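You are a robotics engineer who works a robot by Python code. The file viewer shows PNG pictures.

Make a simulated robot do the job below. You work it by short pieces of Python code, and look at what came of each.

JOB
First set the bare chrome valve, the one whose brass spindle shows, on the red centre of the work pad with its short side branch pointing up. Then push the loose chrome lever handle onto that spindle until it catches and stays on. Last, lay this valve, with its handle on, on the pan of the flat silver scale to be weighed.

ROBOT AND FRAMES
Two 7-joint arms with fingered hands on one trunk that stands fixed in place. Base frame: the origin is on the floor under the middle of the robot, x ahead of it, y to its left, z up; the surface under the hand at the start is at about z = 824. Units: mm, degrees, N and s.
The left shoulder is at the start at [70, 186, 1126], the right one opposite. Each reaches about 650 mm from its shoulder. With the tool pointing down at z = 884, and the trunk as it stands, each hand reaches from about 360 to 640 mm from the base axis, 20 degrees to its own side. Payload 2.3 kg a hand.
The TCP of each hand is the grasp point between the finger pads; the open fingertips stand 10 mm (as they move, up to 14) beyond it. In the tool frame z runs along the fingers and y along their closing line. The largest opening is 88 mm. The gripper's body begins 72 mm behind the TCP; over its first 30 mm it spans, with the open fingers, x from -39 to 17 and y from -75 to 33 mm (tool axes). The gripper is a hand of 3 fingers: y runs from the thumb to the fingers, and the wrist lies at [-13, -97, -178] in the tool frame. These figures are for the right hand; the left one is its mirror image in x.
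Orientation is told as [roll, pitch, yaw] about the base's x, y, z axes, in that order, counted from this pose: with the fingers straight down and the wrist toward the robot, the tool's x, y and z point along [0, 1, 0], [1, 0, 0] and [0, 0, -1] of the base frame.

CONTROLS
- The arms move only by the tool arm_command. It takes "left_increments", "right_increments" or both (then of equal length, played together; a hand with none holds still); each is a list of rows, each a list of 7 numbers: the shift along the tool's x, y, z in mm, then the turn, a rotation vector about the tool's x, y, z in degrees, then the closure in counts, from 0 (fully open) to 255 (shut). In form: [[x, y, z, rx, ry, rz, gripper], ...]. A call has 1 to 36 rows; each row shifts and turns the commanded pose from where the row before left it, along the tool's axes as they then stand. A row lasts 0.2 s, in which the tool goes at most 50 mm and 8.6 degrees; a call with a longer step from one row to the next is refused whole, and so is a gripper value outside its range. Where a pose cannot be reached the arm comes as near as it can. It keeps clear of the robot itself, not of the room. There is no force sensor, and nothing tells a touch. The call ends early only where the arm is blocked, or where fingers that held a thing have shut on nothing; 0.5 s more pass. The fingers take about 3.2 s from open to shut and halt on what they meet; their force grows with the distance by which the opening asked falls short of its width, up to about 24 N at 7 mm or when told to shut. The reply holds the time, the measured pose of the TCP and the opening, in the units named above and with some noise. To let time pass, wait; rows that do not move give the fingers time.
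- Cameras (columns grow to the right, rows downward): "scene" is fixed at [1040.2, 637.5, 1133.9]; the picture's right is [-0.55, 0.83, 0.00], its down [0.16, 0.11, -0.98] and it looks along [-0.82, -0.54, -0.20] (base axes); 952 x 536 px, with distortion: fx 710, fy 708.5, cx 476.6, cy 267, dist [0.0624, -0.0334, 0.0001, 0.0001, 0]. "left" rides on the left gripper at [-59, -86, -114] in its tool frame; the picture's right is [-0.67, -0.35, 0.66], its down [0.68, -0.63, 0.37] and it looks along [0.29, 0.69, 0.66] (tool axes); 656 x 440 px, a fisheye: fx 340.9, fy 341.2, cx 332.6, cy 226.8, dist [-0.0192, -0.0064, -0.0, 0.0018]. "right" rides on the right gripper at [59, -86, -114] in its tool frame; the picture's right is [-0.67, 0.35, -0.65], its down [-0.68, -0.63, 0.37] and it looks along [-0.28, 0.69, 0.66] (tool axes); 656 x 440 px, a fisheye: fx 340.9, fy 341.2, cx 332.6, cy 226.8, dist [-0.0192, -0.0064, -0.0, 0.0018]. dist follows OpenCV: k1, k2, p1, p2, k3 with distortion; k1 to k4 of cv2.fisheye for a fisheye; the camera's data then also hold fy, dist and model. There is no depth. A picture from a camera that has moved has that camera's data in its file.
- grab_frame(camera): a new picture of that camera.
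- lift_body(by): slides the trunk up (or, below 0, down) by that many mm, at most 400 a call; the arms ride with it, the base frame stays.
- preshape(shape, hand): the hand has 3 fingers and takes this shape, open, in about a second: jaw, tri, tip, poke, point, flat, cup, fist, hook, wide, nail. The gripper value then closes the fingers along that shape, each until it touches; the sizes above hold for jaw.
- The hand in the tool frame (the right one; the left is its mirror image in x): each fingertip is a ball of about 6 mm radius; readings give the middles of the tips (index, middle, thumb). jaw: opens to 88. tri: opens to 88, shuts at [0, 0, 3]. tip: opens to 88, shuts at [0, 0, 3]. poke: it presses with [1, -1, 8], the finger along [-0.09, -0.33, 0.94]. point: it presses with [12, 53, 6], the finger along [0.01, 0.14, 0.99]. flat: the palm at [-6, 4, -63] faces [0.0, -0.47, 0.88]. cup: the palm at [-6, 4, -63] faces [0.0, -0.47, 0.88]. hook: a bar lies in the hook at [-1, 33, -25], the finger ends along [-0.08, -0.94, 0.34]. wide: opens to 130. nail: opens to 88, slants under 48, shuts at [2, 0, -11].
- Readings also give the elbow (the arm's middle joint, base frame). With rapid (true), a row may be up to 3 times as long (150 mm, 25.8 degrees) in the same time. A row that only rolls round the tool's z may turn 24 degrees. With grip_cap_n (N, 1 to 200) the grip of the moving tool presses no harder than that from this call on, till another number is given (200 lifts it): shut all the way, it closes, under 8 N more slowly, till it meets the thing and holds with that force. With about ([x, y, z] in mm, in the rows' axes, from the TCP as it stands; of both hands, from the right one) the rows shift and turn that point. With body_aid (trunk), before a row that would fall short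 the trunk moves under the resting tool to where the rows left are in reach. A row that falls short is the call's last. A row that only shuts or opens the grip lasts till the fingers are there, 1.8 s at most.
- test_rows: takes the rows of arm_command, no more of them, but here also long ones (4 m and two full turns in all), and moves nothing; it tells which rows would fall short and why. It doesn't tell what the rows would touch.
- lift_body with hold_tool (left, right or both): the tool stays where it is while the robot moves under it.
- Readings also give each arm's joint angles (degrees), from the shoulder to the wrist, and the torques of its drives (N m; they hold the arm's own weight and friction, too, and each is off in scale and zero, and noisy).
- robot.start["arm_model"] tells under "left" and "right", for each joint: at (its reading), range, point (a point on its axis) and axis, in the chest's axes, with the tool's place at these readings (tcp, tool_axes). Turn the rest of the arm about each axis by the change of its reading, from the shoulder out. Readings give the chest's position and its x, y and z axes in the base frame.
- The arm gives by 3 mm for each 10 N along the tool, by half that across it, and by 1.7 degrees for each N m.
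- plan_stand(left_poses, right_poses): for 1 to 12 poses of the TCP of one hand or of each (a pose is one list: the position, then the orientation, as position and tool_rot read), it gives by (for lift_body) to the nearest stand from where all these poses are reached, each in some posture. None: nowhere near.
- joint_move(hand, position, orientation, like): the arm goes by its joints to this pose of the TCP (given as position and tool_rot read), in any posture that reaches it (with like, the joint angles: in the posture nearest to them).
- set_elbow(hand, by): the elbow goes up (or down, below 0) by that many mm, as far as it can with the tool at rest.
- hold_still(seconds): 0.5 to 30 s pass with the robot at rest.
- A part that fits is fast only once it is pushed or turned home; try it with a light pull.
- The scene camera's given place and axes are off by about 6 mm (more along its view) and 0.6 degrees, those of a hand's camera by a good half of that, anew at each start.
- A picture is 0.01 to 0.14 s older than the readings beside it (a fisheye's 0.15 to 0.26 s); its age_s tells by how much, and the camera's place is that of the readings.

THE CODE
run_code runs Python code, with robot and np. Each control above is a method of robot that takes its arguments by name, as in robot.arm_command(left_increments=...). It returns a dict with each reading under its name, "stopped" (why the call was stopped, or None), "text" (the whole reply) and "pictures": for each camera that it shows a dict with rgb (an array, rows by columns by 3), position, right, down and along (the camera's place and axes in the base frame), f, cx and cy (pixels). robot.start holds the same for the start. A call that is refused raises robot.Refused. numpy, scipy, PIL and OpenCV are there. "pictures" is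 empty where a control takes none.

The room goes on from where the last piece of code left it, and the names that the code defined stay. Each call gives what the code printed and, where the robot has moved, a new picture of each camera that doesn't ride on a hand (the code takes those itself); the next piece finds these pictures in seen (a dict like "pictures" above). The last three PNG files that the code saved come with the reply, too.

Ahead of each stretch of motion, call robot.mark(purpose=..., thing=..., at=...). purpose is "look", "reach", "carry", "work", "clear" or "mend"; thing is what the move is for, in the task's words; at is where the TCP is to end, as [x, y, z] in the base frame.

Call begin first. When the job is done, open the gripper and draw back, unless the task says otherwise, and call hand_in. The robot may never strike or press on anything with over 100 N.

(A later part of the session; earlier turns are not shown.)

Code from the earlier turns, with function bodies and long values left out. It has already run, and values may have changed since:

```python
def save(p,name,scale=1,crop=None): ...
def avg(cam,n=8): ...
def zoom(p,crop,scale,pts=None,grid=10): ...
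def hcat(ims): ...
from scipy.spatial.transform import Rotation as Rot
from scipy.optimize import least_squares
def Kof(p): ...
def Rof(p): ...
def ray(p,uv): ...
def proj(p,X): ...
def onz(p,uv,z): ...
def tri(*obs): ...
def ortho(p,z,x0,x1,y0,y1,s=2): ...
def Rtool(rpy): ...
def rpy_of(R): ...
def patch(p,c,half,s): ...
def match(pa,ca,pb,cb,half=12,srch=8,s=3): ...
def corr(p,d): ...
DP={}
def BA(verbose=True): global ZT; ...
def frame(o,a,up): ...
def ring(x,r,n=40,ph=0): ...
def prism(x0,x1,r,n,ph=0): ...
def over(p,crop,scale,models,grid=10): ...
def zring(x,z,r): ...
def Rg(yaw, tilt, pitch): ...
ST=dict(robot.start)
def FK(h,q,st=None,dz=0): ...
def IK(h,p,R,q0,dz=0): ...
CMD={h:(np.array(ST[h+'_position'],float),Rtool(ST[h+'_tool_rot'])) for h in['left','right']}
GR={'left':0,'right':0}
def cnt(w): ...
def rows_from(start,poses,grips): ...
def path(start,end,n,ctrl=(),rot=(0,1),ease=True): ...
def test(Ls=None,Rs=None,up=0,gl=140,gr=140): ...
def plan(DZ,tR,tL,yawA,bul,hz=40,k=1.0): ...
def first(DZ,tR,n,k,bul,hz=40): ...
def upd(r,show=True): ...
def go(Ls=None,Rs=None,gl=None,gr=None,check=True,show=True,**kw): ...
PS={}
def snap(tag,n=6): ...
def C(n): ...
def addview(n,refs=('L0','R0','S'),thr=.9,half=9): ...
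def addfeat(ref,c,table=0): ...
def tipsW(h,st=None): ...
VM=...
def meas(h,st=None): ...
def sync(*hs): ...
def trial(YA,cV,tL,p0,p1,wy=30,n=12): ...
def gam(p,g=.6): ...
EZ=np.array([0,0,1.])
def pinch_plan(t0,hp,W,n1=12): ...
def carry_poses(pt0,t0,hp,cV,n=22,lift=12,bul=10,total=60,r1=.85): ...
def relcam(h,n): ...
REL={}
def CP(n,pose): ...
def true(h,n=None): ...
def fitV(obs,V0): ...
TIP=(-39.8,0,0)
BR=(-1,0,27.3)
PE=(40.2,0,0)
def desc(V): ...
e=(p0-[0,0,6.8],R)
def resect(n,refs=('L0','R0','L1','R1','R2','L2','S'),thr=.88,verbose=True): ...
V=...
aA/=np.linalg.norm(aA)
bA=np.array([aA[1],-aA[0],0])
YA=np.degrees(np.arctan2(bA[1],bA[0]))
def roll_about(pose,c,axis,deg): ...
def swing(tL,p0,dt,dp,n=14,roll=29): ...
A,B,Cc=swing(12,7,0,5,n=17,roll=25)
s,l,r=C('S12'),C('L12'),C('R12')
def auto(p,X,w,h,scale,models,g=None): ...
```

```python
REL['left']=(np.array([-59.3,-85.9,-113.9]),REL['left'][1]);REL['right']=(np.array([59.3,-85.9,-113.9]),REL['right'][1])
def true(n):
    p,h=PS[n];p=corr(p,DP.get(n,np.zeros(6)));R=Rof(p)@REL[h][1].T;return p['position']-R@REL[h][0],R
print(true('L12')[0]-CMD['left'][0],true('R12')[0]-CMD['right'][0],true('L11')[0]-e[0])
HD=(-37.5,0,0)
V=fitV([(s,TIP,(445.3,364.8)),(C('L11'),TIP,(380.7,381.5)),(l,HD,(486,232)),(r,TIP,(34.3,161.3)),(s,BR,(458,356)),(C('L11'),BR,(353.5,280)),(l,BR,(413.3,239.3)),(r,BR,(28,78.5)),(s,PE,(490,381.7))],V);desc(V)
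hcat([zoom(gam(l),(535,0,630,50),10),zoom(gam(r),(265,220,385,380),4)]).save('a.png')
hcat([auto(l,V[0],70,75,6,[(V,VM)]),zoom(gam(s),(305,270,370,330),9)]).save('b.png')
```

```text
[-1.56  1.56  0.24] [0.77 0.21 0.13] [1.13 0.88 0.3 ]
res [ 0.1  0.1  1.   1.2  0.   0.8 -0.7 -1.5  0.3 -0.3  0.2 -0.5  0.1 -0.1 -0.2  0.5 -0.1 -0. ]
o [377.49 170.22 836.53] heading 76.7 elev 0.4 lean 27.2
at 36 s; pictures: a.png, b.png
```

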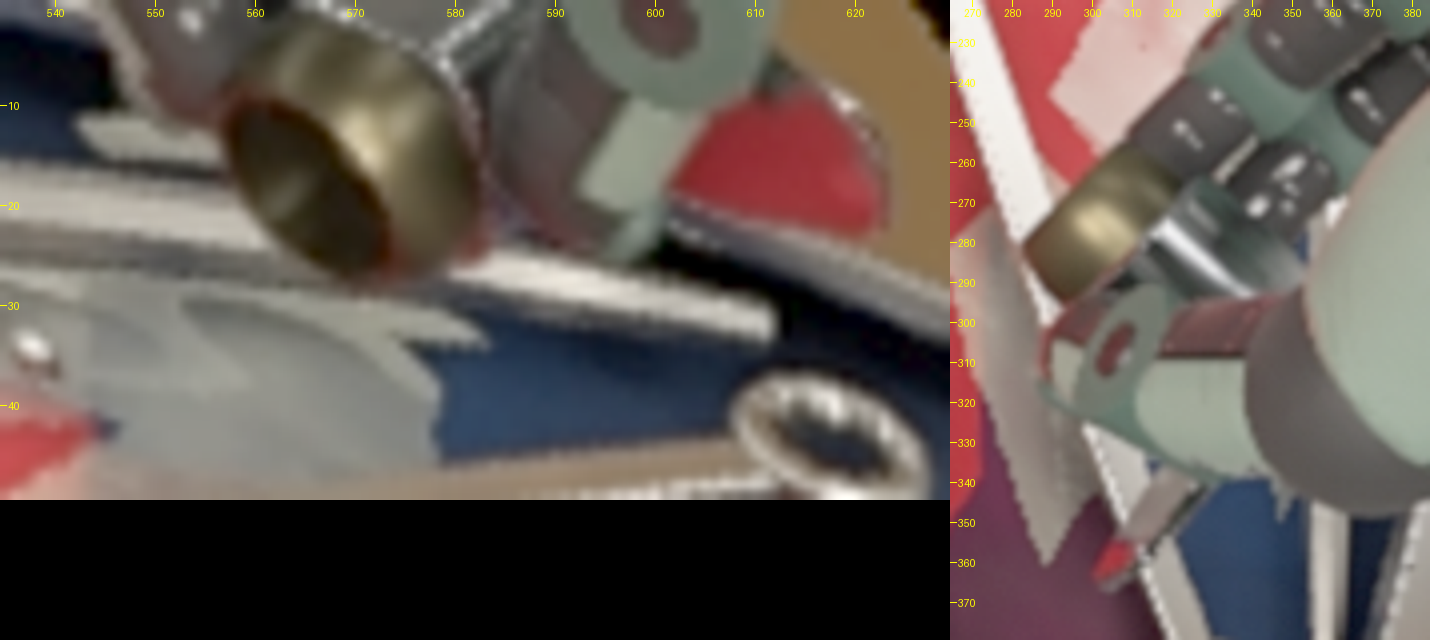

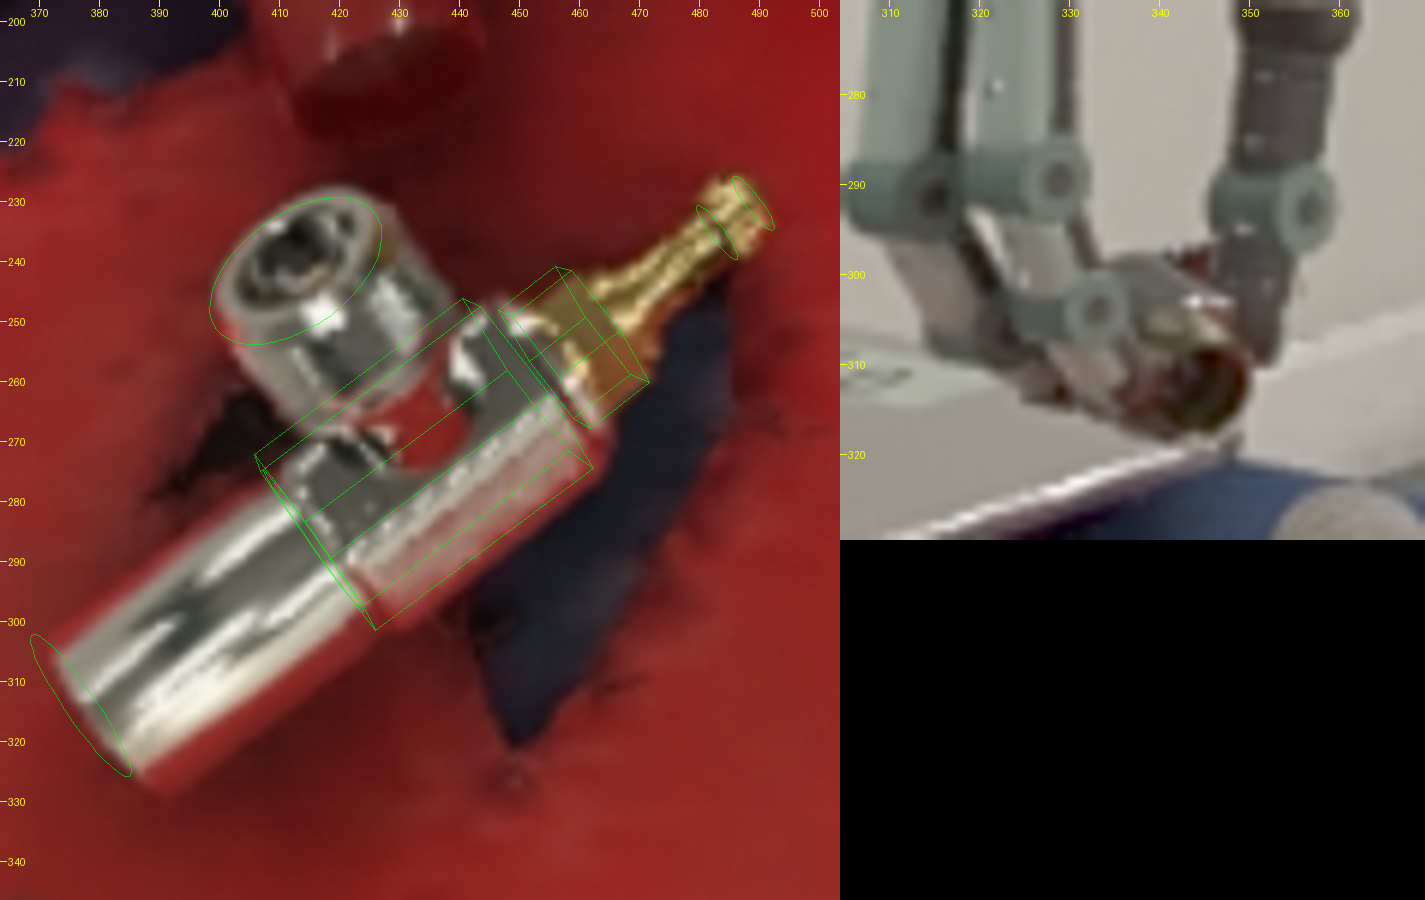

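```python
MO=(0,0,0);CB=(-9,0,0);LT=(-29.5,32.5,0)
HM=[ring(0,7.6),ring(-9,8.7)]+prism(-30.5,-9,9.1*2**.5,4,45)+[np.array([[-29.5,9,9],[-29.5,22,7.5],[-29.5,32,4],[-29.5,32,-4],[-29.5,22,-7.5],[-29.5,9,-9]])]
H0=frame(CMD['right'][0]+[0,16,-4],[0,1,-.1],[0,0,1])
H=fitV([(r,MO,(295,268.7)),(r,CB,(307,282)),(r,LT,(303,365)),(l,MO,(565.5,18.5)),(l,LT,(622,17)),(s,MO,(345.3,312.7))],H0);desc(H)
Tr=true('R12');print(Tr[1].T@(H[0]-Tr[0]),'\n',Tr[1].T@H[1])
print('tips in handle frame',(Tr[0]+np.array(ST['right_fingertips'])@Tr[1].T-H[0])@H[1])
hcat([over(gam(l),(535,0,630,50),6,[(H,HM)]),over(gam(r),(265,220,385,380),4,[(H,HM)]),over(gam(s),(315,280,365,330),10,[(H,HM)])]).save('a.png')
```

```text
res [-0.7 -0.8  0.7  0.9  0.8 -1.4  0.5 -0.3  1.6  1.5  0.2  0.1]
o [387.44 -17.86 884.42] heading 71.8 elev -3.3 lean 8.8
[11.47  0.62  6.77] 
 [[ 0.96  0.25  0.11]
 [ 0.23 -0.96  0.16]
 [ 0.14 -0.13 -0.98]]
tips in handle frame [[ -4.41 -13.67   4.08]
 [-18.1  -16.1    3.92]
 [-15.98  13.4    1.14]]
at 36 s; pictures: a.png
```

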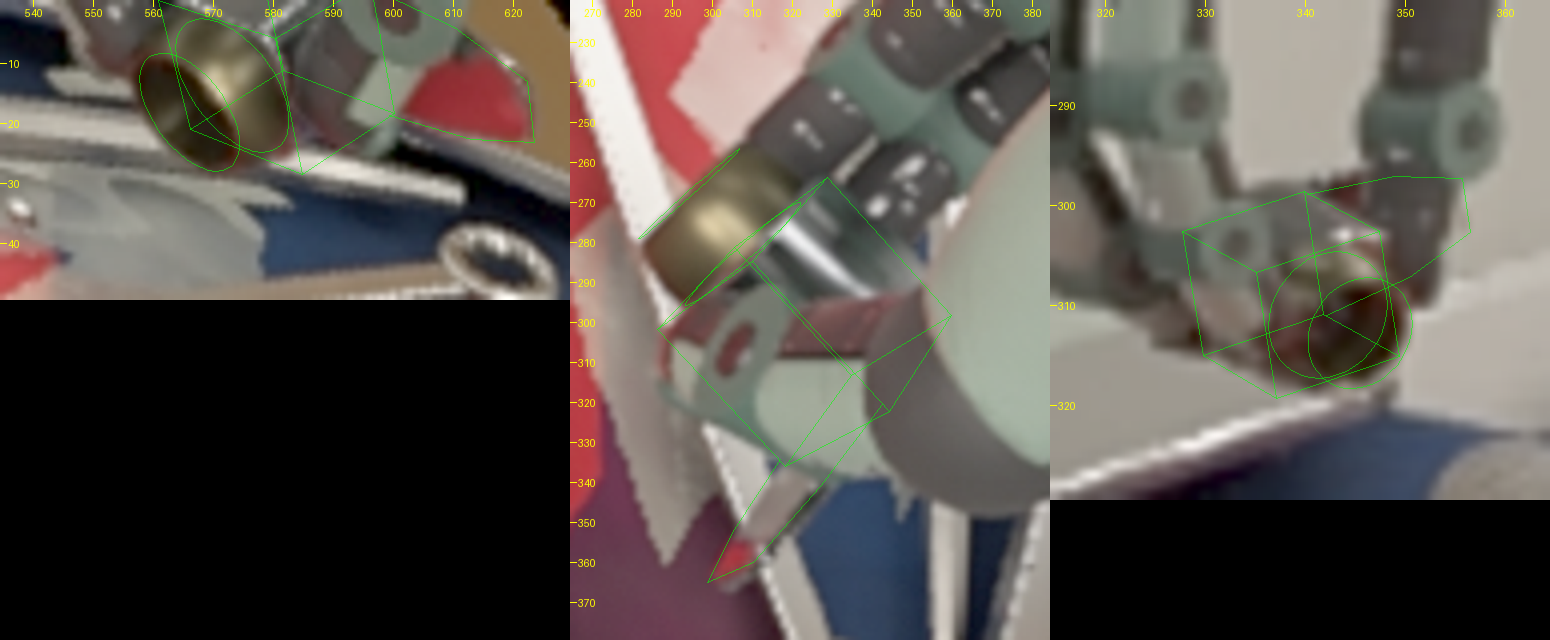

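```python
aA=V[1][:,0].copy();aA[2]=0;aA/=np.linalg.norm(aA);bA=np.array([aA[1],-aA[0],0]);YA=np.degrees(np.arctan2(bA[1],bA[0]))
CMD['left']=(CMD['left'][0]+[-1.2,1.7,.2],CMD['left'][1])
RH=Rg(YA,11,6.5);pH=V[0]+24.5*aA+[0,0,1.0]-2.8*RH[:,2]+0.8*bA
B=path(CMD['left'],(pH,RH),10,[pH+[0,0,20]])
robot.mark(purpose='reach',thing='valve on the pad, to steady it by its pipe',at=[float(v) for v in pH])
go(B+B[-1:]*4,None,list(np.linspace(0,cnt(30),11)[1:])+[cnt(26),255,255,255],grip_cap_n=12)
snap('13',3);resect('L13');resect('R13')
s,l,r=C('S13'),C('L13'),C('R13');print(true('L13')[0]-CMD['left'][0])
hcat([auto(l,V[0],90,85,3.6,[(V,VM)]),over(r,(0,20,80,180),4,[(V,VM)]),over(s,(435,335,505,395),8,[(V,VM)])]).save('a.png')
```

```text
t 39.8 stopped None chest [4.7, 2.6, 1070.8]
left [384.4, 193.6, 841.7] [-10.9, 6.7, -13.4] w 20.0 err [ 0.06 -0.73  1.44] [ 0.14  0.17 -0.09] 
   q [95.1, 71.1, 71.7, 119.8, -109.2, -47.8, 46.5] tq [4.14, -0.27, 2.63, 0.26, -0.01, 0.22, -0.04] 
   tips [[-4.4, 12.8, 3.1], [9.2, 14.7, 1.8], [0.3, -12.1, 1.6]]
right [384.4, -30.3, 890.3] [5.2, 0.0, -5.0] w 15.0 err [-0.6 -0.3  0.3] [ 0.2  -0.02  0.  ] 
   q [138.8, 1.7, 40.5, 123.0, -111.6, -42.3, 133.0] tq [4.73, 0.64, 1.18, -1.63, -0.18, -0.22, 0.02] 
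   tips [[4.9, 13.3, 4.0], [-9.5, 12.6, 2.4], [1.8, -15.0, 2.1]]
{"left joints allow a turn about the tool's z of": [130.0, -180.0]}
L13 6 [-0.57 -0.46 -0.03 -0.07 -0.12 -0.08] rms px 0.3739221733794126
R13 6 [-0.22  1.06  0.53 -0.03  0.03 -0.06] rms px 0.23926227491790414
[-0.29 -0.14  0.62]
at 40 s; pictures: scene, a.png
```

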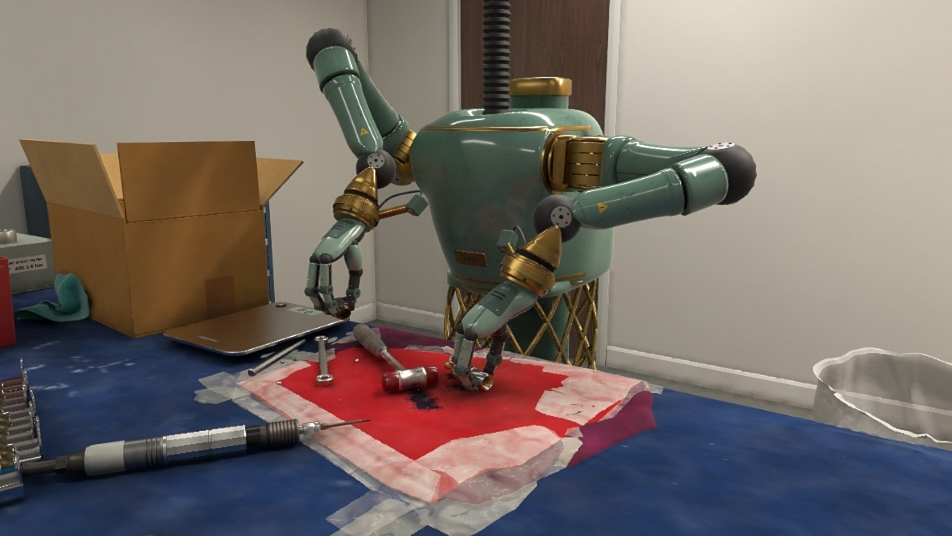

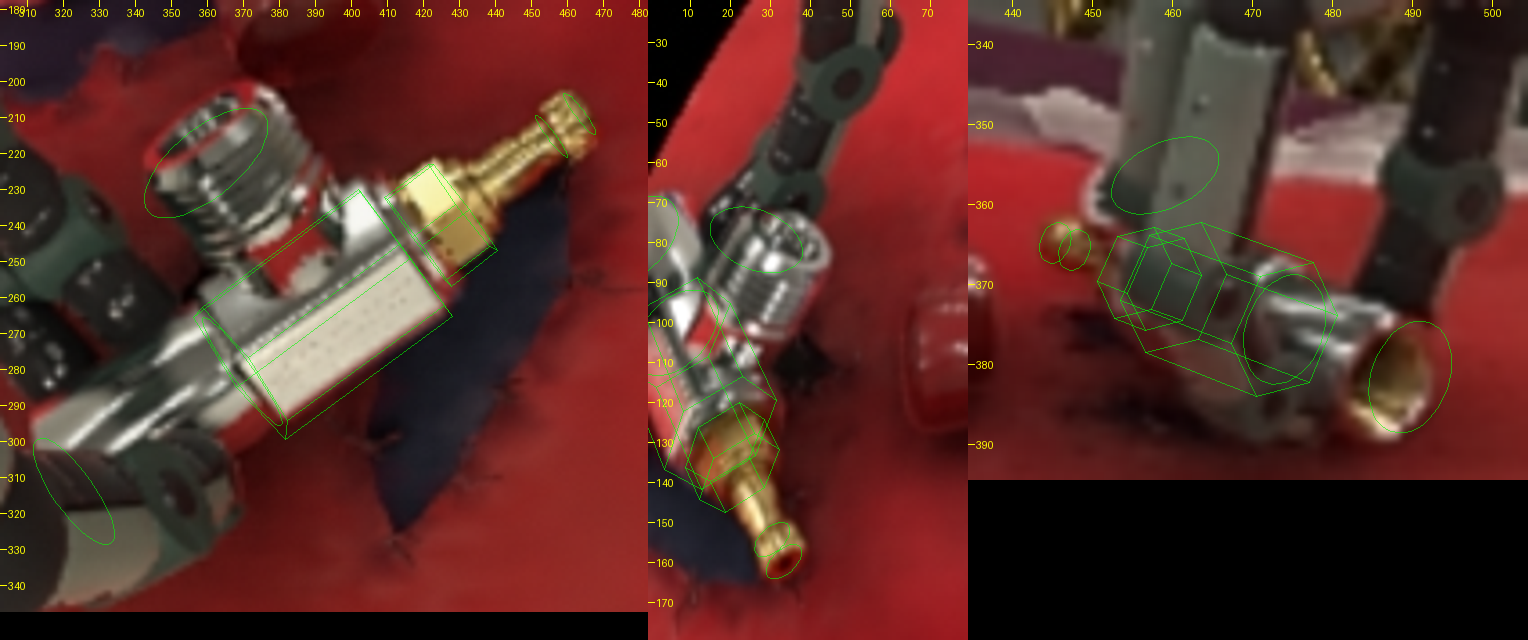

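```python
upd(robot.hold_still(seconds=0.8))
snap('14',3);resect('L14');resect('R14')
s,l,r=C('S14'),C('L14'),C('R14');print(true('L14')[0]-CMD['left'][0])
hcat([auto(l,V[0],90,85,4.4,[(V,VM)]),over(r,(0,20,80,180),4.6,[(V,VM)])]).save('a.png');zoom(gam(s),(435,335,505,395),12).save('b.png')
```

```text
t 40.6 stopped None chest [4.8, 2.7, 1070.8]
left [384.4, 193.7, 841.7] [-10.9, 6.7, -13.4] w 19.6 err [ 0.06 -0.63  1.44] [ 0.14  0.17 -0.09] 
   q [95.1, 71.1, 71.7, 119.8, -109.2, -47.9, 46.5] tq [4.16, -0.47, 2.72, 0.44, -0.01, 0.21, 0.01] 
   tips [[-4.4, 12.8, 3.1], [9.0, 15.0, 2.4], [0.3, -12.1, 1.6]]
right [384.4, -30.2, 890.3] [5.2, 0.0, -5.0] w 15.0 err [-0.6 -0.2  0.3] [ 0.2  -0.02  0.  ] 
   q [138.8, 1.7, 40.5, 123.1, -111.6, -42.3, 132.9] tq [4.85, 1.06, 1.18, -1.48, -0.22, -0.22, 0.04] 
   tips [[4.9, 13.3, 4.0], [-9.5, 12.6, 2.4], [1.8, -15.0, 2.1]]
L14 6 [-0.36 -0.56  0.01 -0.05 -0.12 -0.07] rms px 0.40572122487438833
R14 6 [-0.19  1.05  0.7  -0.04  0.04 -0.07] rms px 0.287040245640655
[-0.32 -0.15  0.55]
at 41 s; pictures: scene, a.png, b.png
```

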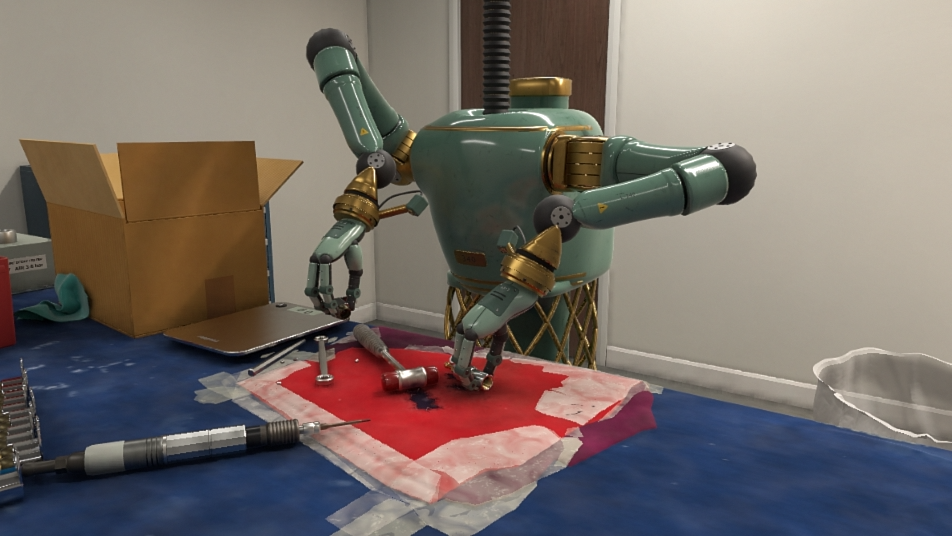

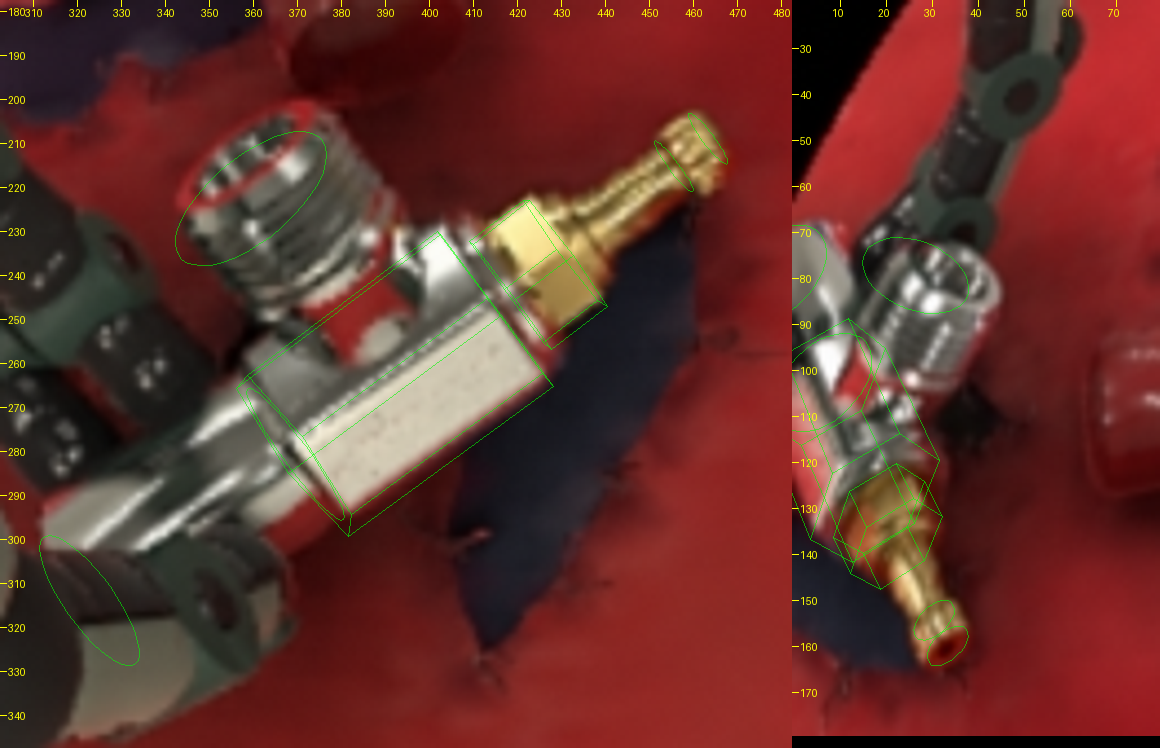

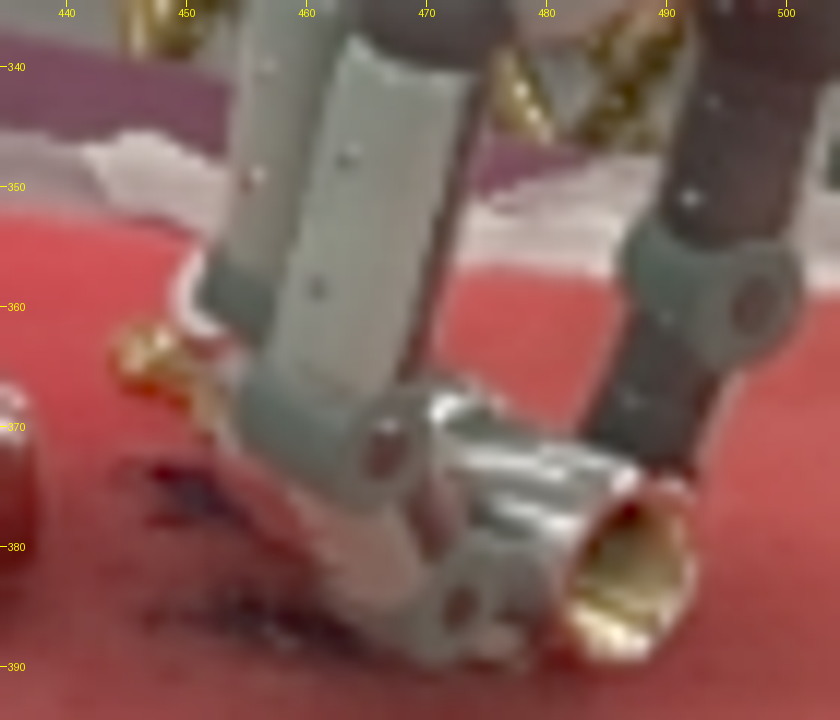

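```python
PE=(39.5,0,0)
V=fitV([(s,TIP,(445.5,364.3)),(l,HD,(459.7,212)),(r,TIP,(33.3,160.5)),(l,BR,(359,213)),(r,BR,(35.5,79.5)),(s,PE,(487.3,382))],V);desc(V)
aA=V[1][:,0].copy();aA[2]=0;aA/=np.linalg.norm(aA);bA=np.array([aA[1],-aA[0],0]);YA=np.degrees(np.arctan2(bA[1],bA[0]))
Tl=true('L14');print((Tl[0]+np.array(ST['left_fingertips'])@Tl[1].T-V[0])@np.array([aA,bA,EZ]).T)
lean0=np.degrees(np.arctan2(V[1][:,2]@bA,V[1][2,2]))
def hexh(lean):return 10.7*np.cos(np.radians((lean+30)%60-30))
def rollpath(deg,n):
    out=[]
    for i in range(1,n+1):
        u=i/n;d=deg*(.5*u+.5*(3*u*u-2*u**3))
        p,R=roll_about(CMD['left'],V[0],aA,-d);out.append((p-bA*np.radians(d)*10.2+EZ*(hexh(lean0-d)-hexh(lean0)),R))
    return out
for d in(24,27,30,34,38):print(d,test(rollpath(d,12),gl=255))
```

```text
res [-0.1  0.5  0.4 -0.  -0.  -0.1 -0.5 -0.3 -0.3  0.2  0.2  0.2]
o [378.73 169.63 836.41] heading 74.5 elev 0.2 lean 36.7
[[ 20.64  11.17   0.71]
 [ 34.    12.63  -1.35]
 [ 24.59 -13.66   4.17]]
24 every row is in reach
27 every row is in reach
30 every row is in reach
34 every row is in reach
38 left hand would fall short: row 9 (row 9: joint 5 at its end (1 is at the shoulder); short by 1.0 mm and 3.0 degrees; another posture of the arm reaches the last pose; with body_aid the robot looks for a place from which the rows are in reach)
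at 41 s; pictures: scene
```

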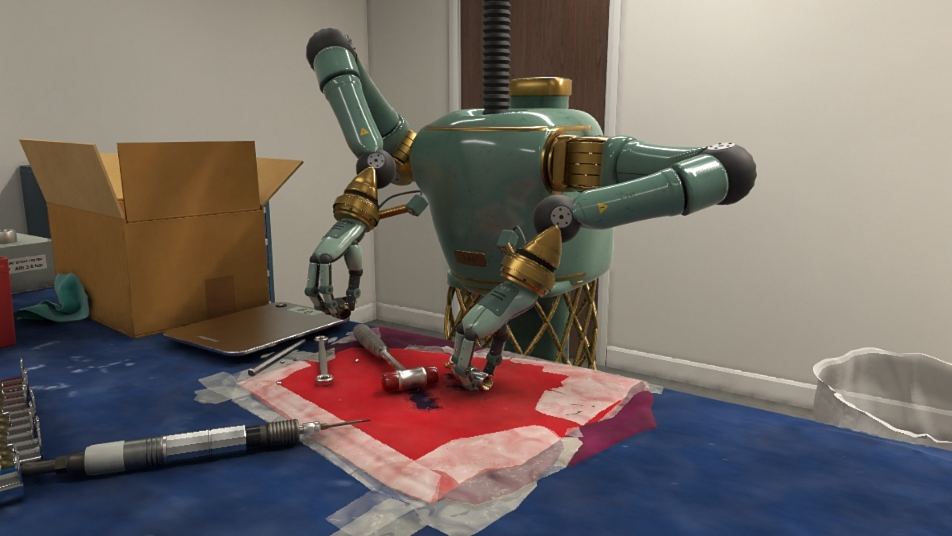

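```python
def inhand(H,T):return T[1].T@(H[0]-T[0]),T[1].T@H[1]
HH=inhand(H,Tr)
def tool_for(mouth,axis,lean):
    b=np.array([axis[1],-axis[0],0]);F_=frame(mouth,axis,EZ*np.cos(np.radians(lean))+b*np.sin(np.radians(lean)))
    R=F_[1]@HH[1].T;return F_[0]-R@HH[0],R
oU=V[0]-bA*np.radians(31)*10.2+EZ*(hexh(lean0-31)-hexh(lean0));print(oU)
for lean in(0,4,8,12):
    Ls=rollpath(31,12);e=tool_for(oU-53*aA+3*EZ,aA,lean)
    Rs=path(CMD['right'],e,16,[[365,50,895],e[0]+[0,-5,30]])
    Rs+=[tool_for(oU-x*aA,aA,lean) for x in(45,40,35,30,25,20,15,10,5)];Ls+=Ls[-1:]*13
    print(lean,e[0],rpy_of(e[1]),test(Ls,Rs,gl=255,gr=255))
hcat([over(gam(C(n)),(265,220,385,380),4,[(H,HM)]) for n in('R12','R13','R14')]).save('a.png')
```

```text
[373.42 171.11 837.23]
0 [357.29 107.96 845.52] [ 6.34 -9.24 -2.2 ] every row is in reach
4 [357.64 107.86 845.41] [ 7.27 -5.35 -2.32] every row is in reach
8 [357.98 107.77 845.28] [ 8.18 -1.45 -2.38] every row is in reach
12 [358.32 107.68 845.13] [ 9.09  2.44 -2.37] every row is in reach
at 41 s; pictures: scene, a.png
```

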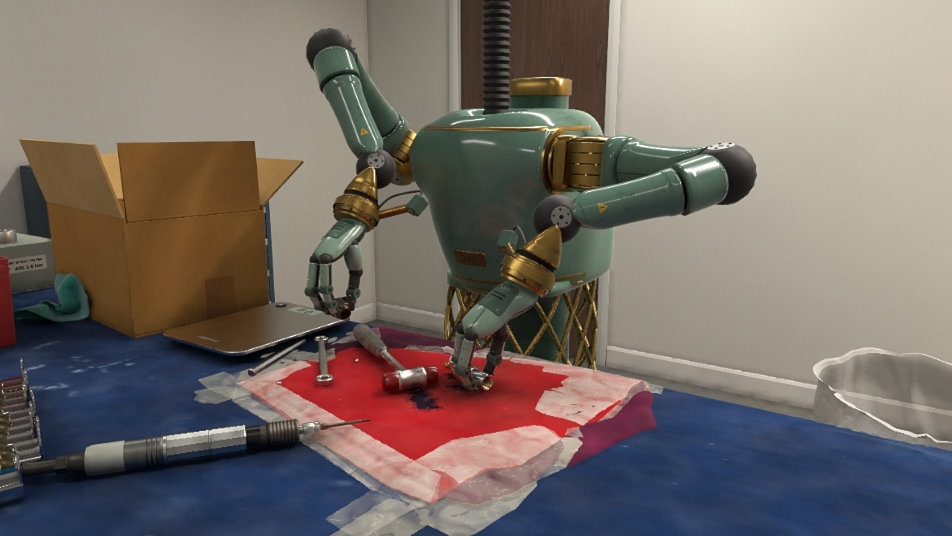

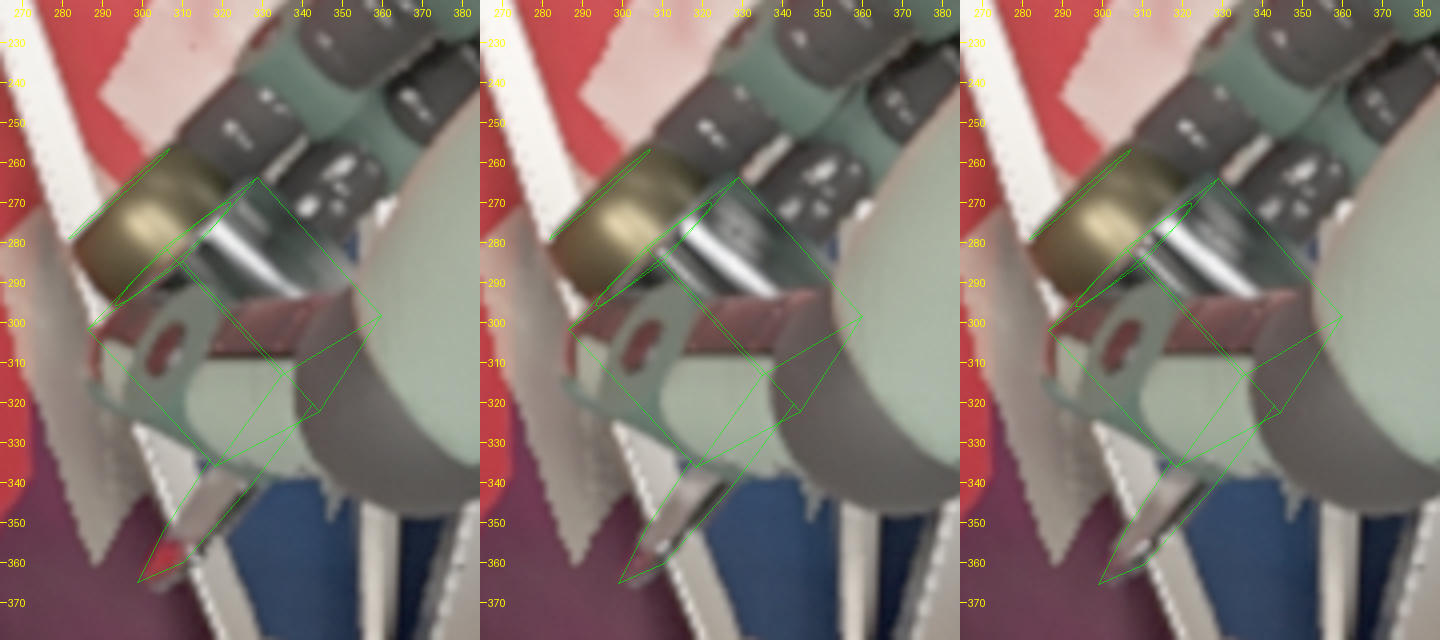

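```python
CMD['right']=(CMD['right'][0]+[.7,.2,.1],CMD['right'][1])
Ls=rollpath(31,12);e=tool_for(oU-52*aA+3*EZ,aA,3)
Rs=path(CMD['right'],e,16,[[365,50,895],e[0]+[0,-5,30]])
robot.mark(purpose='carry',thing='loose chrome lever handle to the brass spindle; valve held upright on the pad',at=[float(v) for v in e[0]])
go(Ls+Ls[-1:]*7,Rs+Rs[-1:]*3)
snap('15',4);resect('L15');resect('R15')
s,l,r=C('S15'),C('L15'),C('R15');print(true('L15')[0]-CMD['left'][0],true('R15')[0]-CMD['right'][0])
save(l,'l.png',2);save(r,'r.png',2);zoom(gam(s),(400,330,510,400),11).save('b.png')
```

```text
t 44.6 stopped None chest [3.8, 2.6, 1072.1]
left [380.5, 197.0, 840.8] [-12.2, -20.5, -13.1] w 19.5 err [3.22 0.71 0.89] [0.94 3.86 0.03] 
   q [5.2, 83.5, 146.6, 132.8, -164.6, -27.2, 73.0] tq [2.69, 3.79, 2.17, 0.81, -0.13, -0.01, -0.03] 
   tips [[-4.9, 13.3, 2.1], [10.5, 14.0, 2.2], [0.3, -12.1, 1.6]]
right [357.1, 108.7, 844.8] [7.1, -6.4, -2.5] w 14.5 err [-0.72 -0.15 -0.64] [ 0.06 -0.08 -0.19] 
   q [110.7, -19.3, 60.0, 100.4, -119.2, -71.0, 136.3] tq [5.23, 1.33, 2.05, -1.01, -0.35, -0.24, 0.04] 
   tips [[4.9, 13.3, 4.0], [-8.6, 14.2, 3.8], [0.2, -15.0, 1.7]]
{"left joints allow a turn about the tool's z of": [10.0, 0.0], "right joints allow a turn about the tool's z of": [30.0, -140.0]}
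L15 5 [-0.16 -0.47  0.47 -0.1  -0.1  -0.04] rms px 0.866171569071732
R15 8 [ 1.93  0.25 -0.61 -0.08 -0.02 -0.14] rms px 0.4278083794448924
[ 1.98 -1.13  1.09] [0.34 0.19 0.13]
at 45 s; pictures: scene, l.png, r.png, b.png
```

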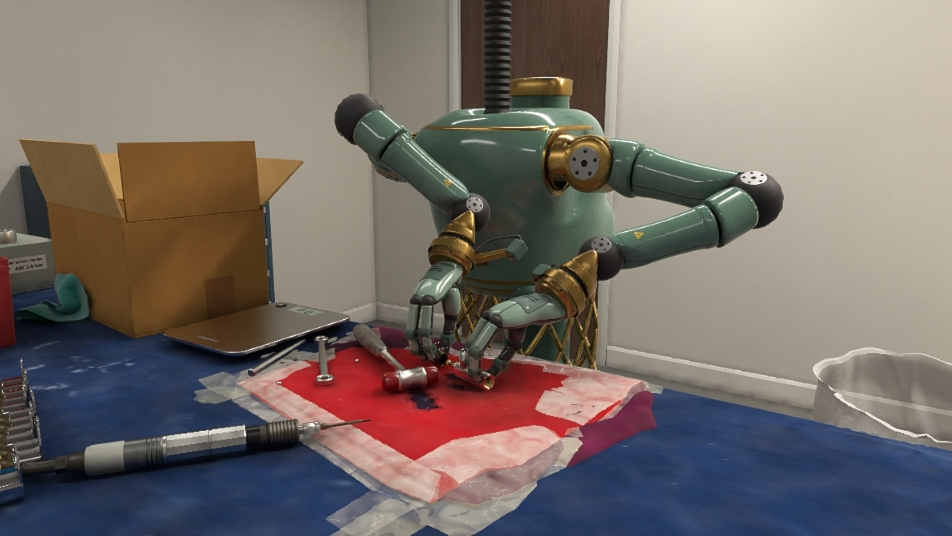

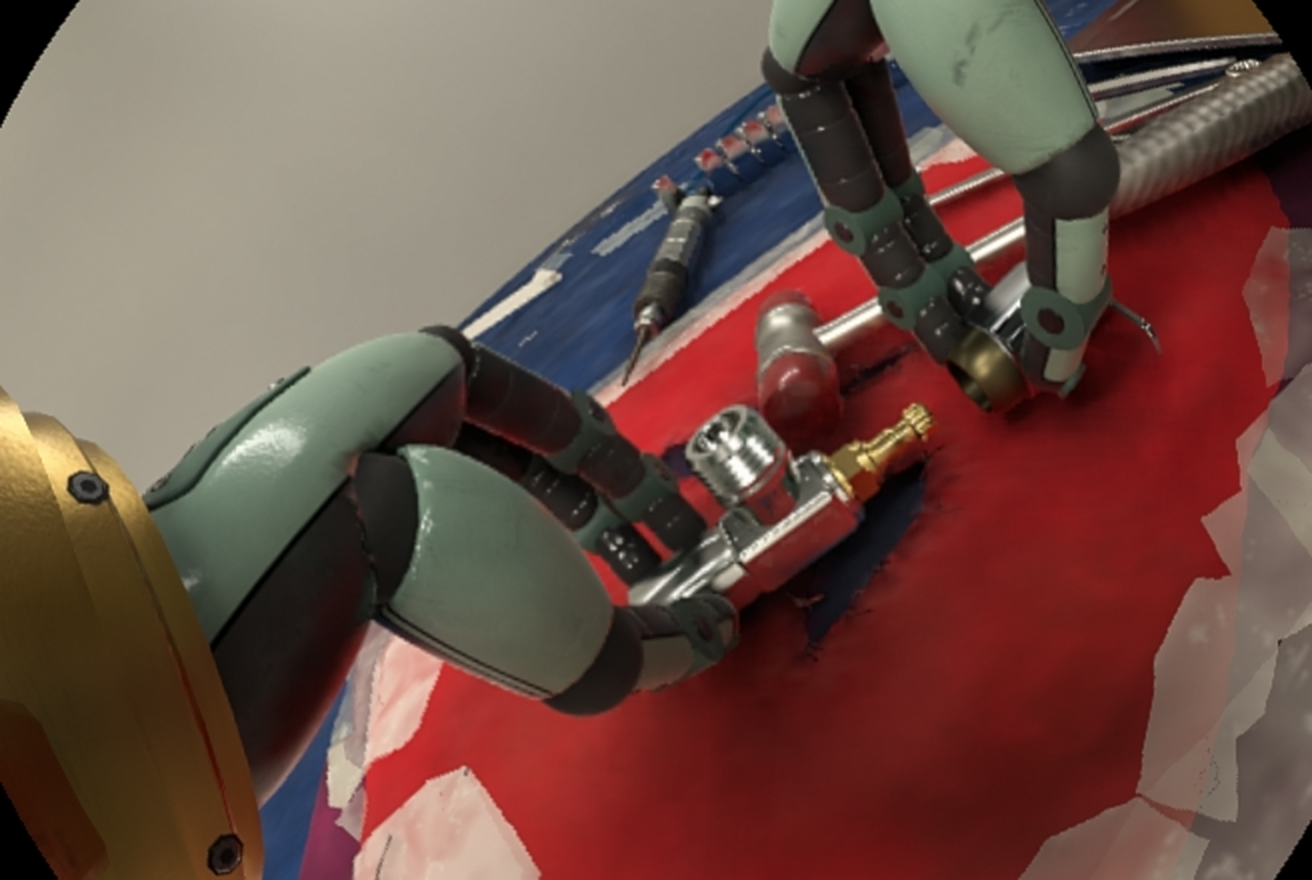

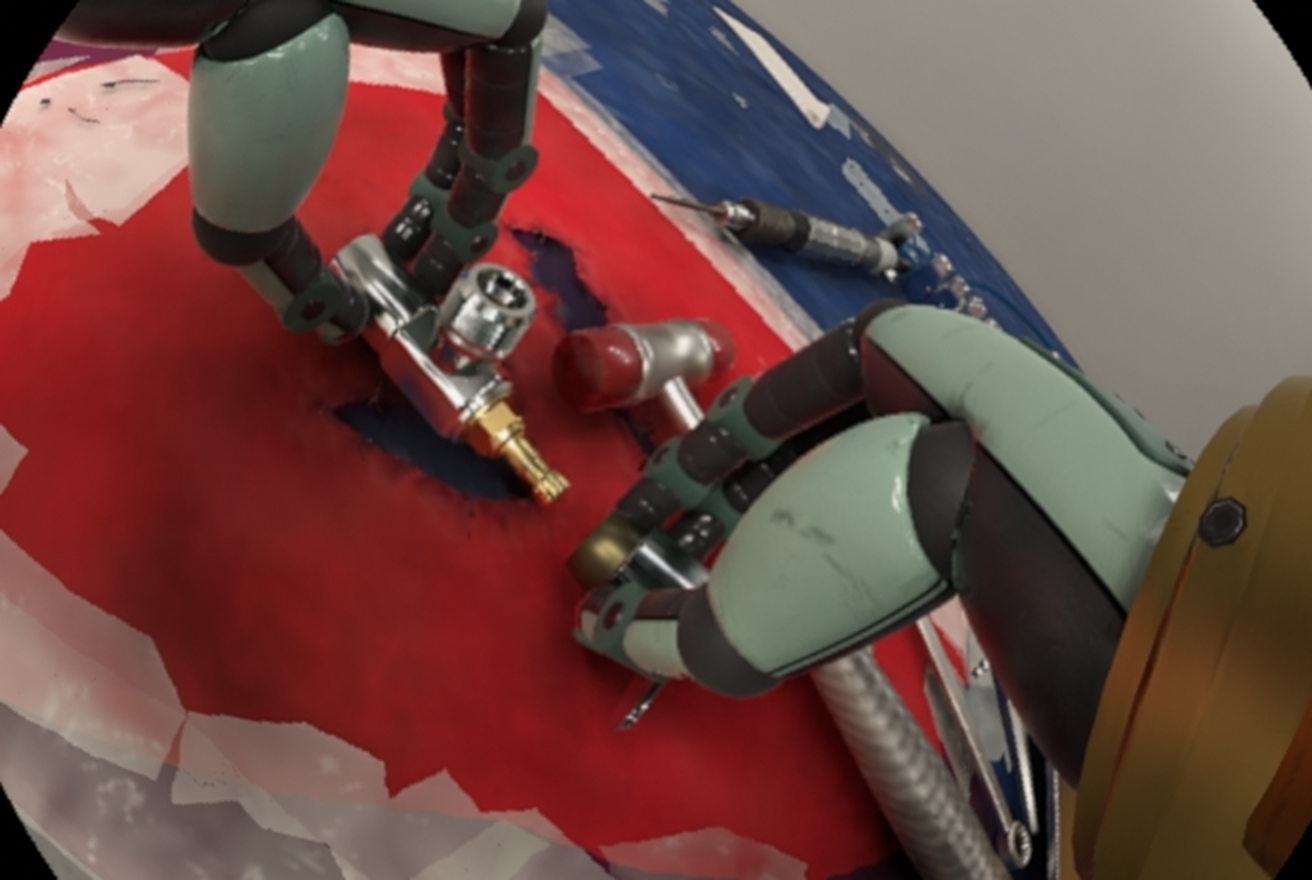

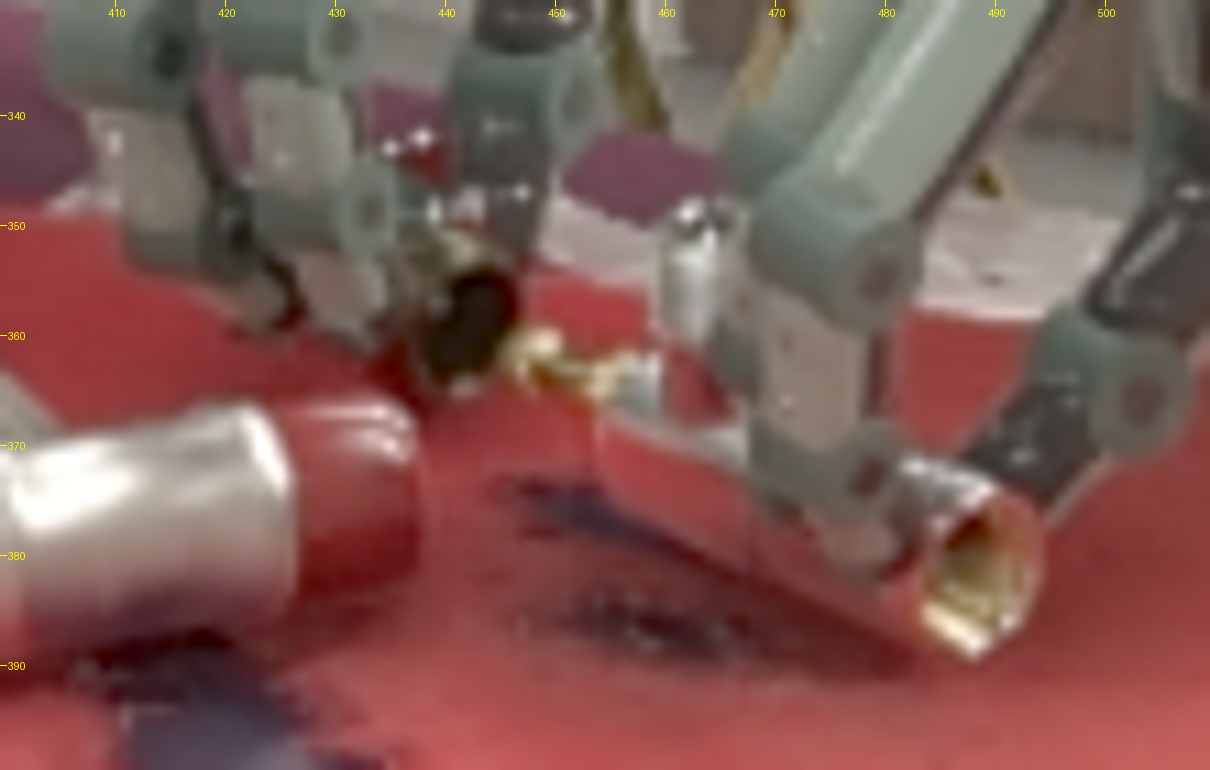

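```python
zoom(gam(l),(335,125,600,300),5.5).save('a.png');zoom(gam(r),(205,120,375,375),4.6).save('b.png')
```

```text
at 45 s; pictures: a.png, b.png
```

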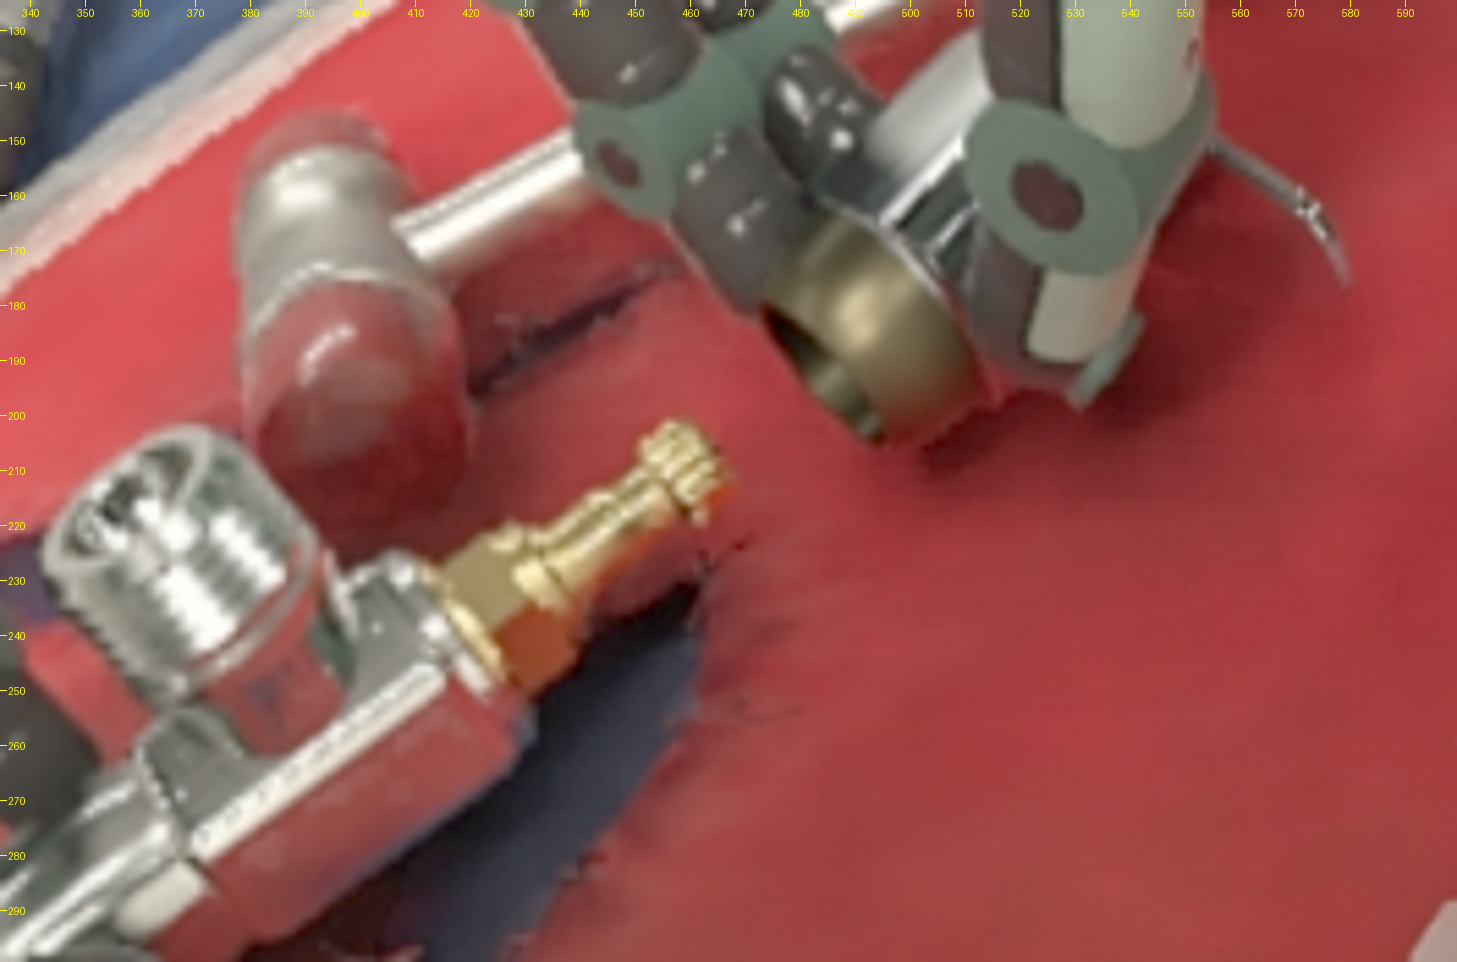

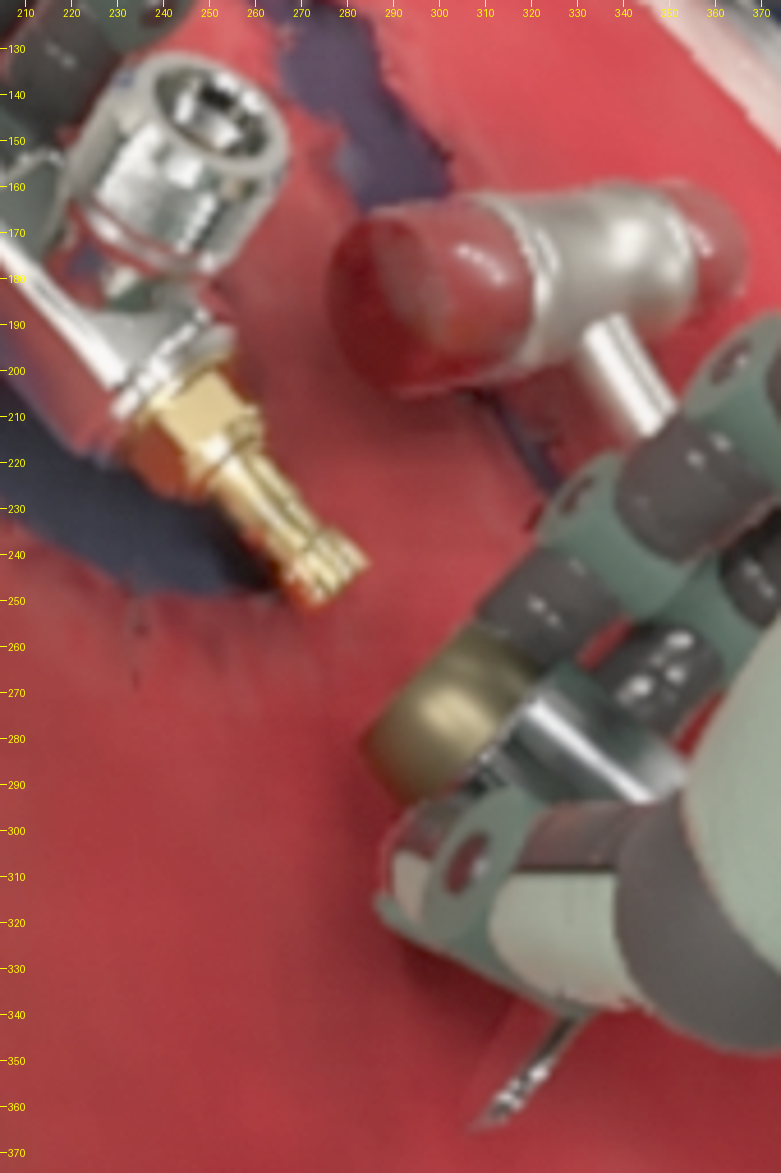

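```python
def joint_fit(obsV,obsH,V0,H0,cams):
    def mk(x,B):return B[0]+x[:3],Rot.from_rotvec(np.radians(x[3:6])).as_matrix()@B[1]
    names=list(cams)
    def f(x):
        res=[];Q={n:corr(cams[n],np.r_[x[12+3*i:15+3*i],0,0,0]) for i,n in enumerate(names)}
        for ob,(o,R) in((obsV,mk(x[:6],V0)),(obsH,mk(x[6:12],H0))):
            for n,X,uv,sg in ob:res.append((proj(Q[n],o+R@np.array(X,float))[0]-uv)/sg)
        return np.concatenate(res+[x[:12]*.02,x[12:]/.5])
    q=least_squares(f,np.zeros(12+3*len(names)));print('res',q.fun[:2*len(obsV+obsH)].round(1),'cam',q.x[12:])
    return mk(q.x[:6],V0),mk(q.x[6:12],H0),{n:corr(cams[n],np.r_[q.x[12+3*i:15+3*i],0,0,0]) for i,n in enumerate(names)}
GL=(-17.5,0,0)
oV_=[('s',HD,(448,362),.7),('l',HD,(458.5,209.7),.7),('r',HD,(275.3,243),.7),('l',BR,(359,215.5),1),('r',BR,(251.3,145),1),('s',PE,(488,381.7),.5),('l',GL,(426.5,236),1.5),('r',GL,(246.5,212.5),1.5)]
oH_=[('s',MO,(442,359),.5),('l',MO,(484.3,193),.7),('r',MO,(294.7,268.5),.7),('l',CB,(500.5,180.5),1),('r',CB,(307,281.5),1),('l',LT,(577,169),2),('r',LT,(312,361),2)]
V,H,Q=joint_fit(oV_,oH_,frame(oU,aA,EZ),frame(oU-52*aA,aA,EZ),dict(s=s,l=l,r=r));desc(V);desc(H)
print('mouth in valve frame',V[1].T@(H[0]-V[0]),'tip in handle frame',H[1].T@(V[0]+V[1]@TIP-H[0]))
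over(gam(Q['l']),(305,115,600,320),4.8,[(V,VM),(H,HM)]).save('a.png');hcat([over(gam(Q['r']),(160,110,375,375),3.6,[(V,VM),(H,HM)]),over(gam(Q['s']),(415,330,500,400),9,[(V,VM),(H,HM)])]).save('b.png')
```

```text
res [-0.3  0.6  1.2 -0.1  0.4  0.5 -0.6  0.2 -0.  -0.1  0.3  0.1 -1.7  0.4  0.3 -0.9  0.   0.2  0.9 -0.7 -0.7 -0.6 -1.1  0.6  0.7  0.9 -0.5 -0.  -0.2
  0.3] cam [ 0.05  0.27 -0.04 -0.17 -0.04 -0.07  0.2   0.11 -0.06]
o [376.66 169.64 837.69] heading 73.8 elev -2.0 lean 2.4
o [360.78 120.66 839.28] heading 77.4 elev 1.2 lean 7.5
mouth in valve frame [-51.49   1.53  -0.29] tip in handle frame [11.57 -2.31 -0.12]
at 45 s; pictures: a.png, b.png
```

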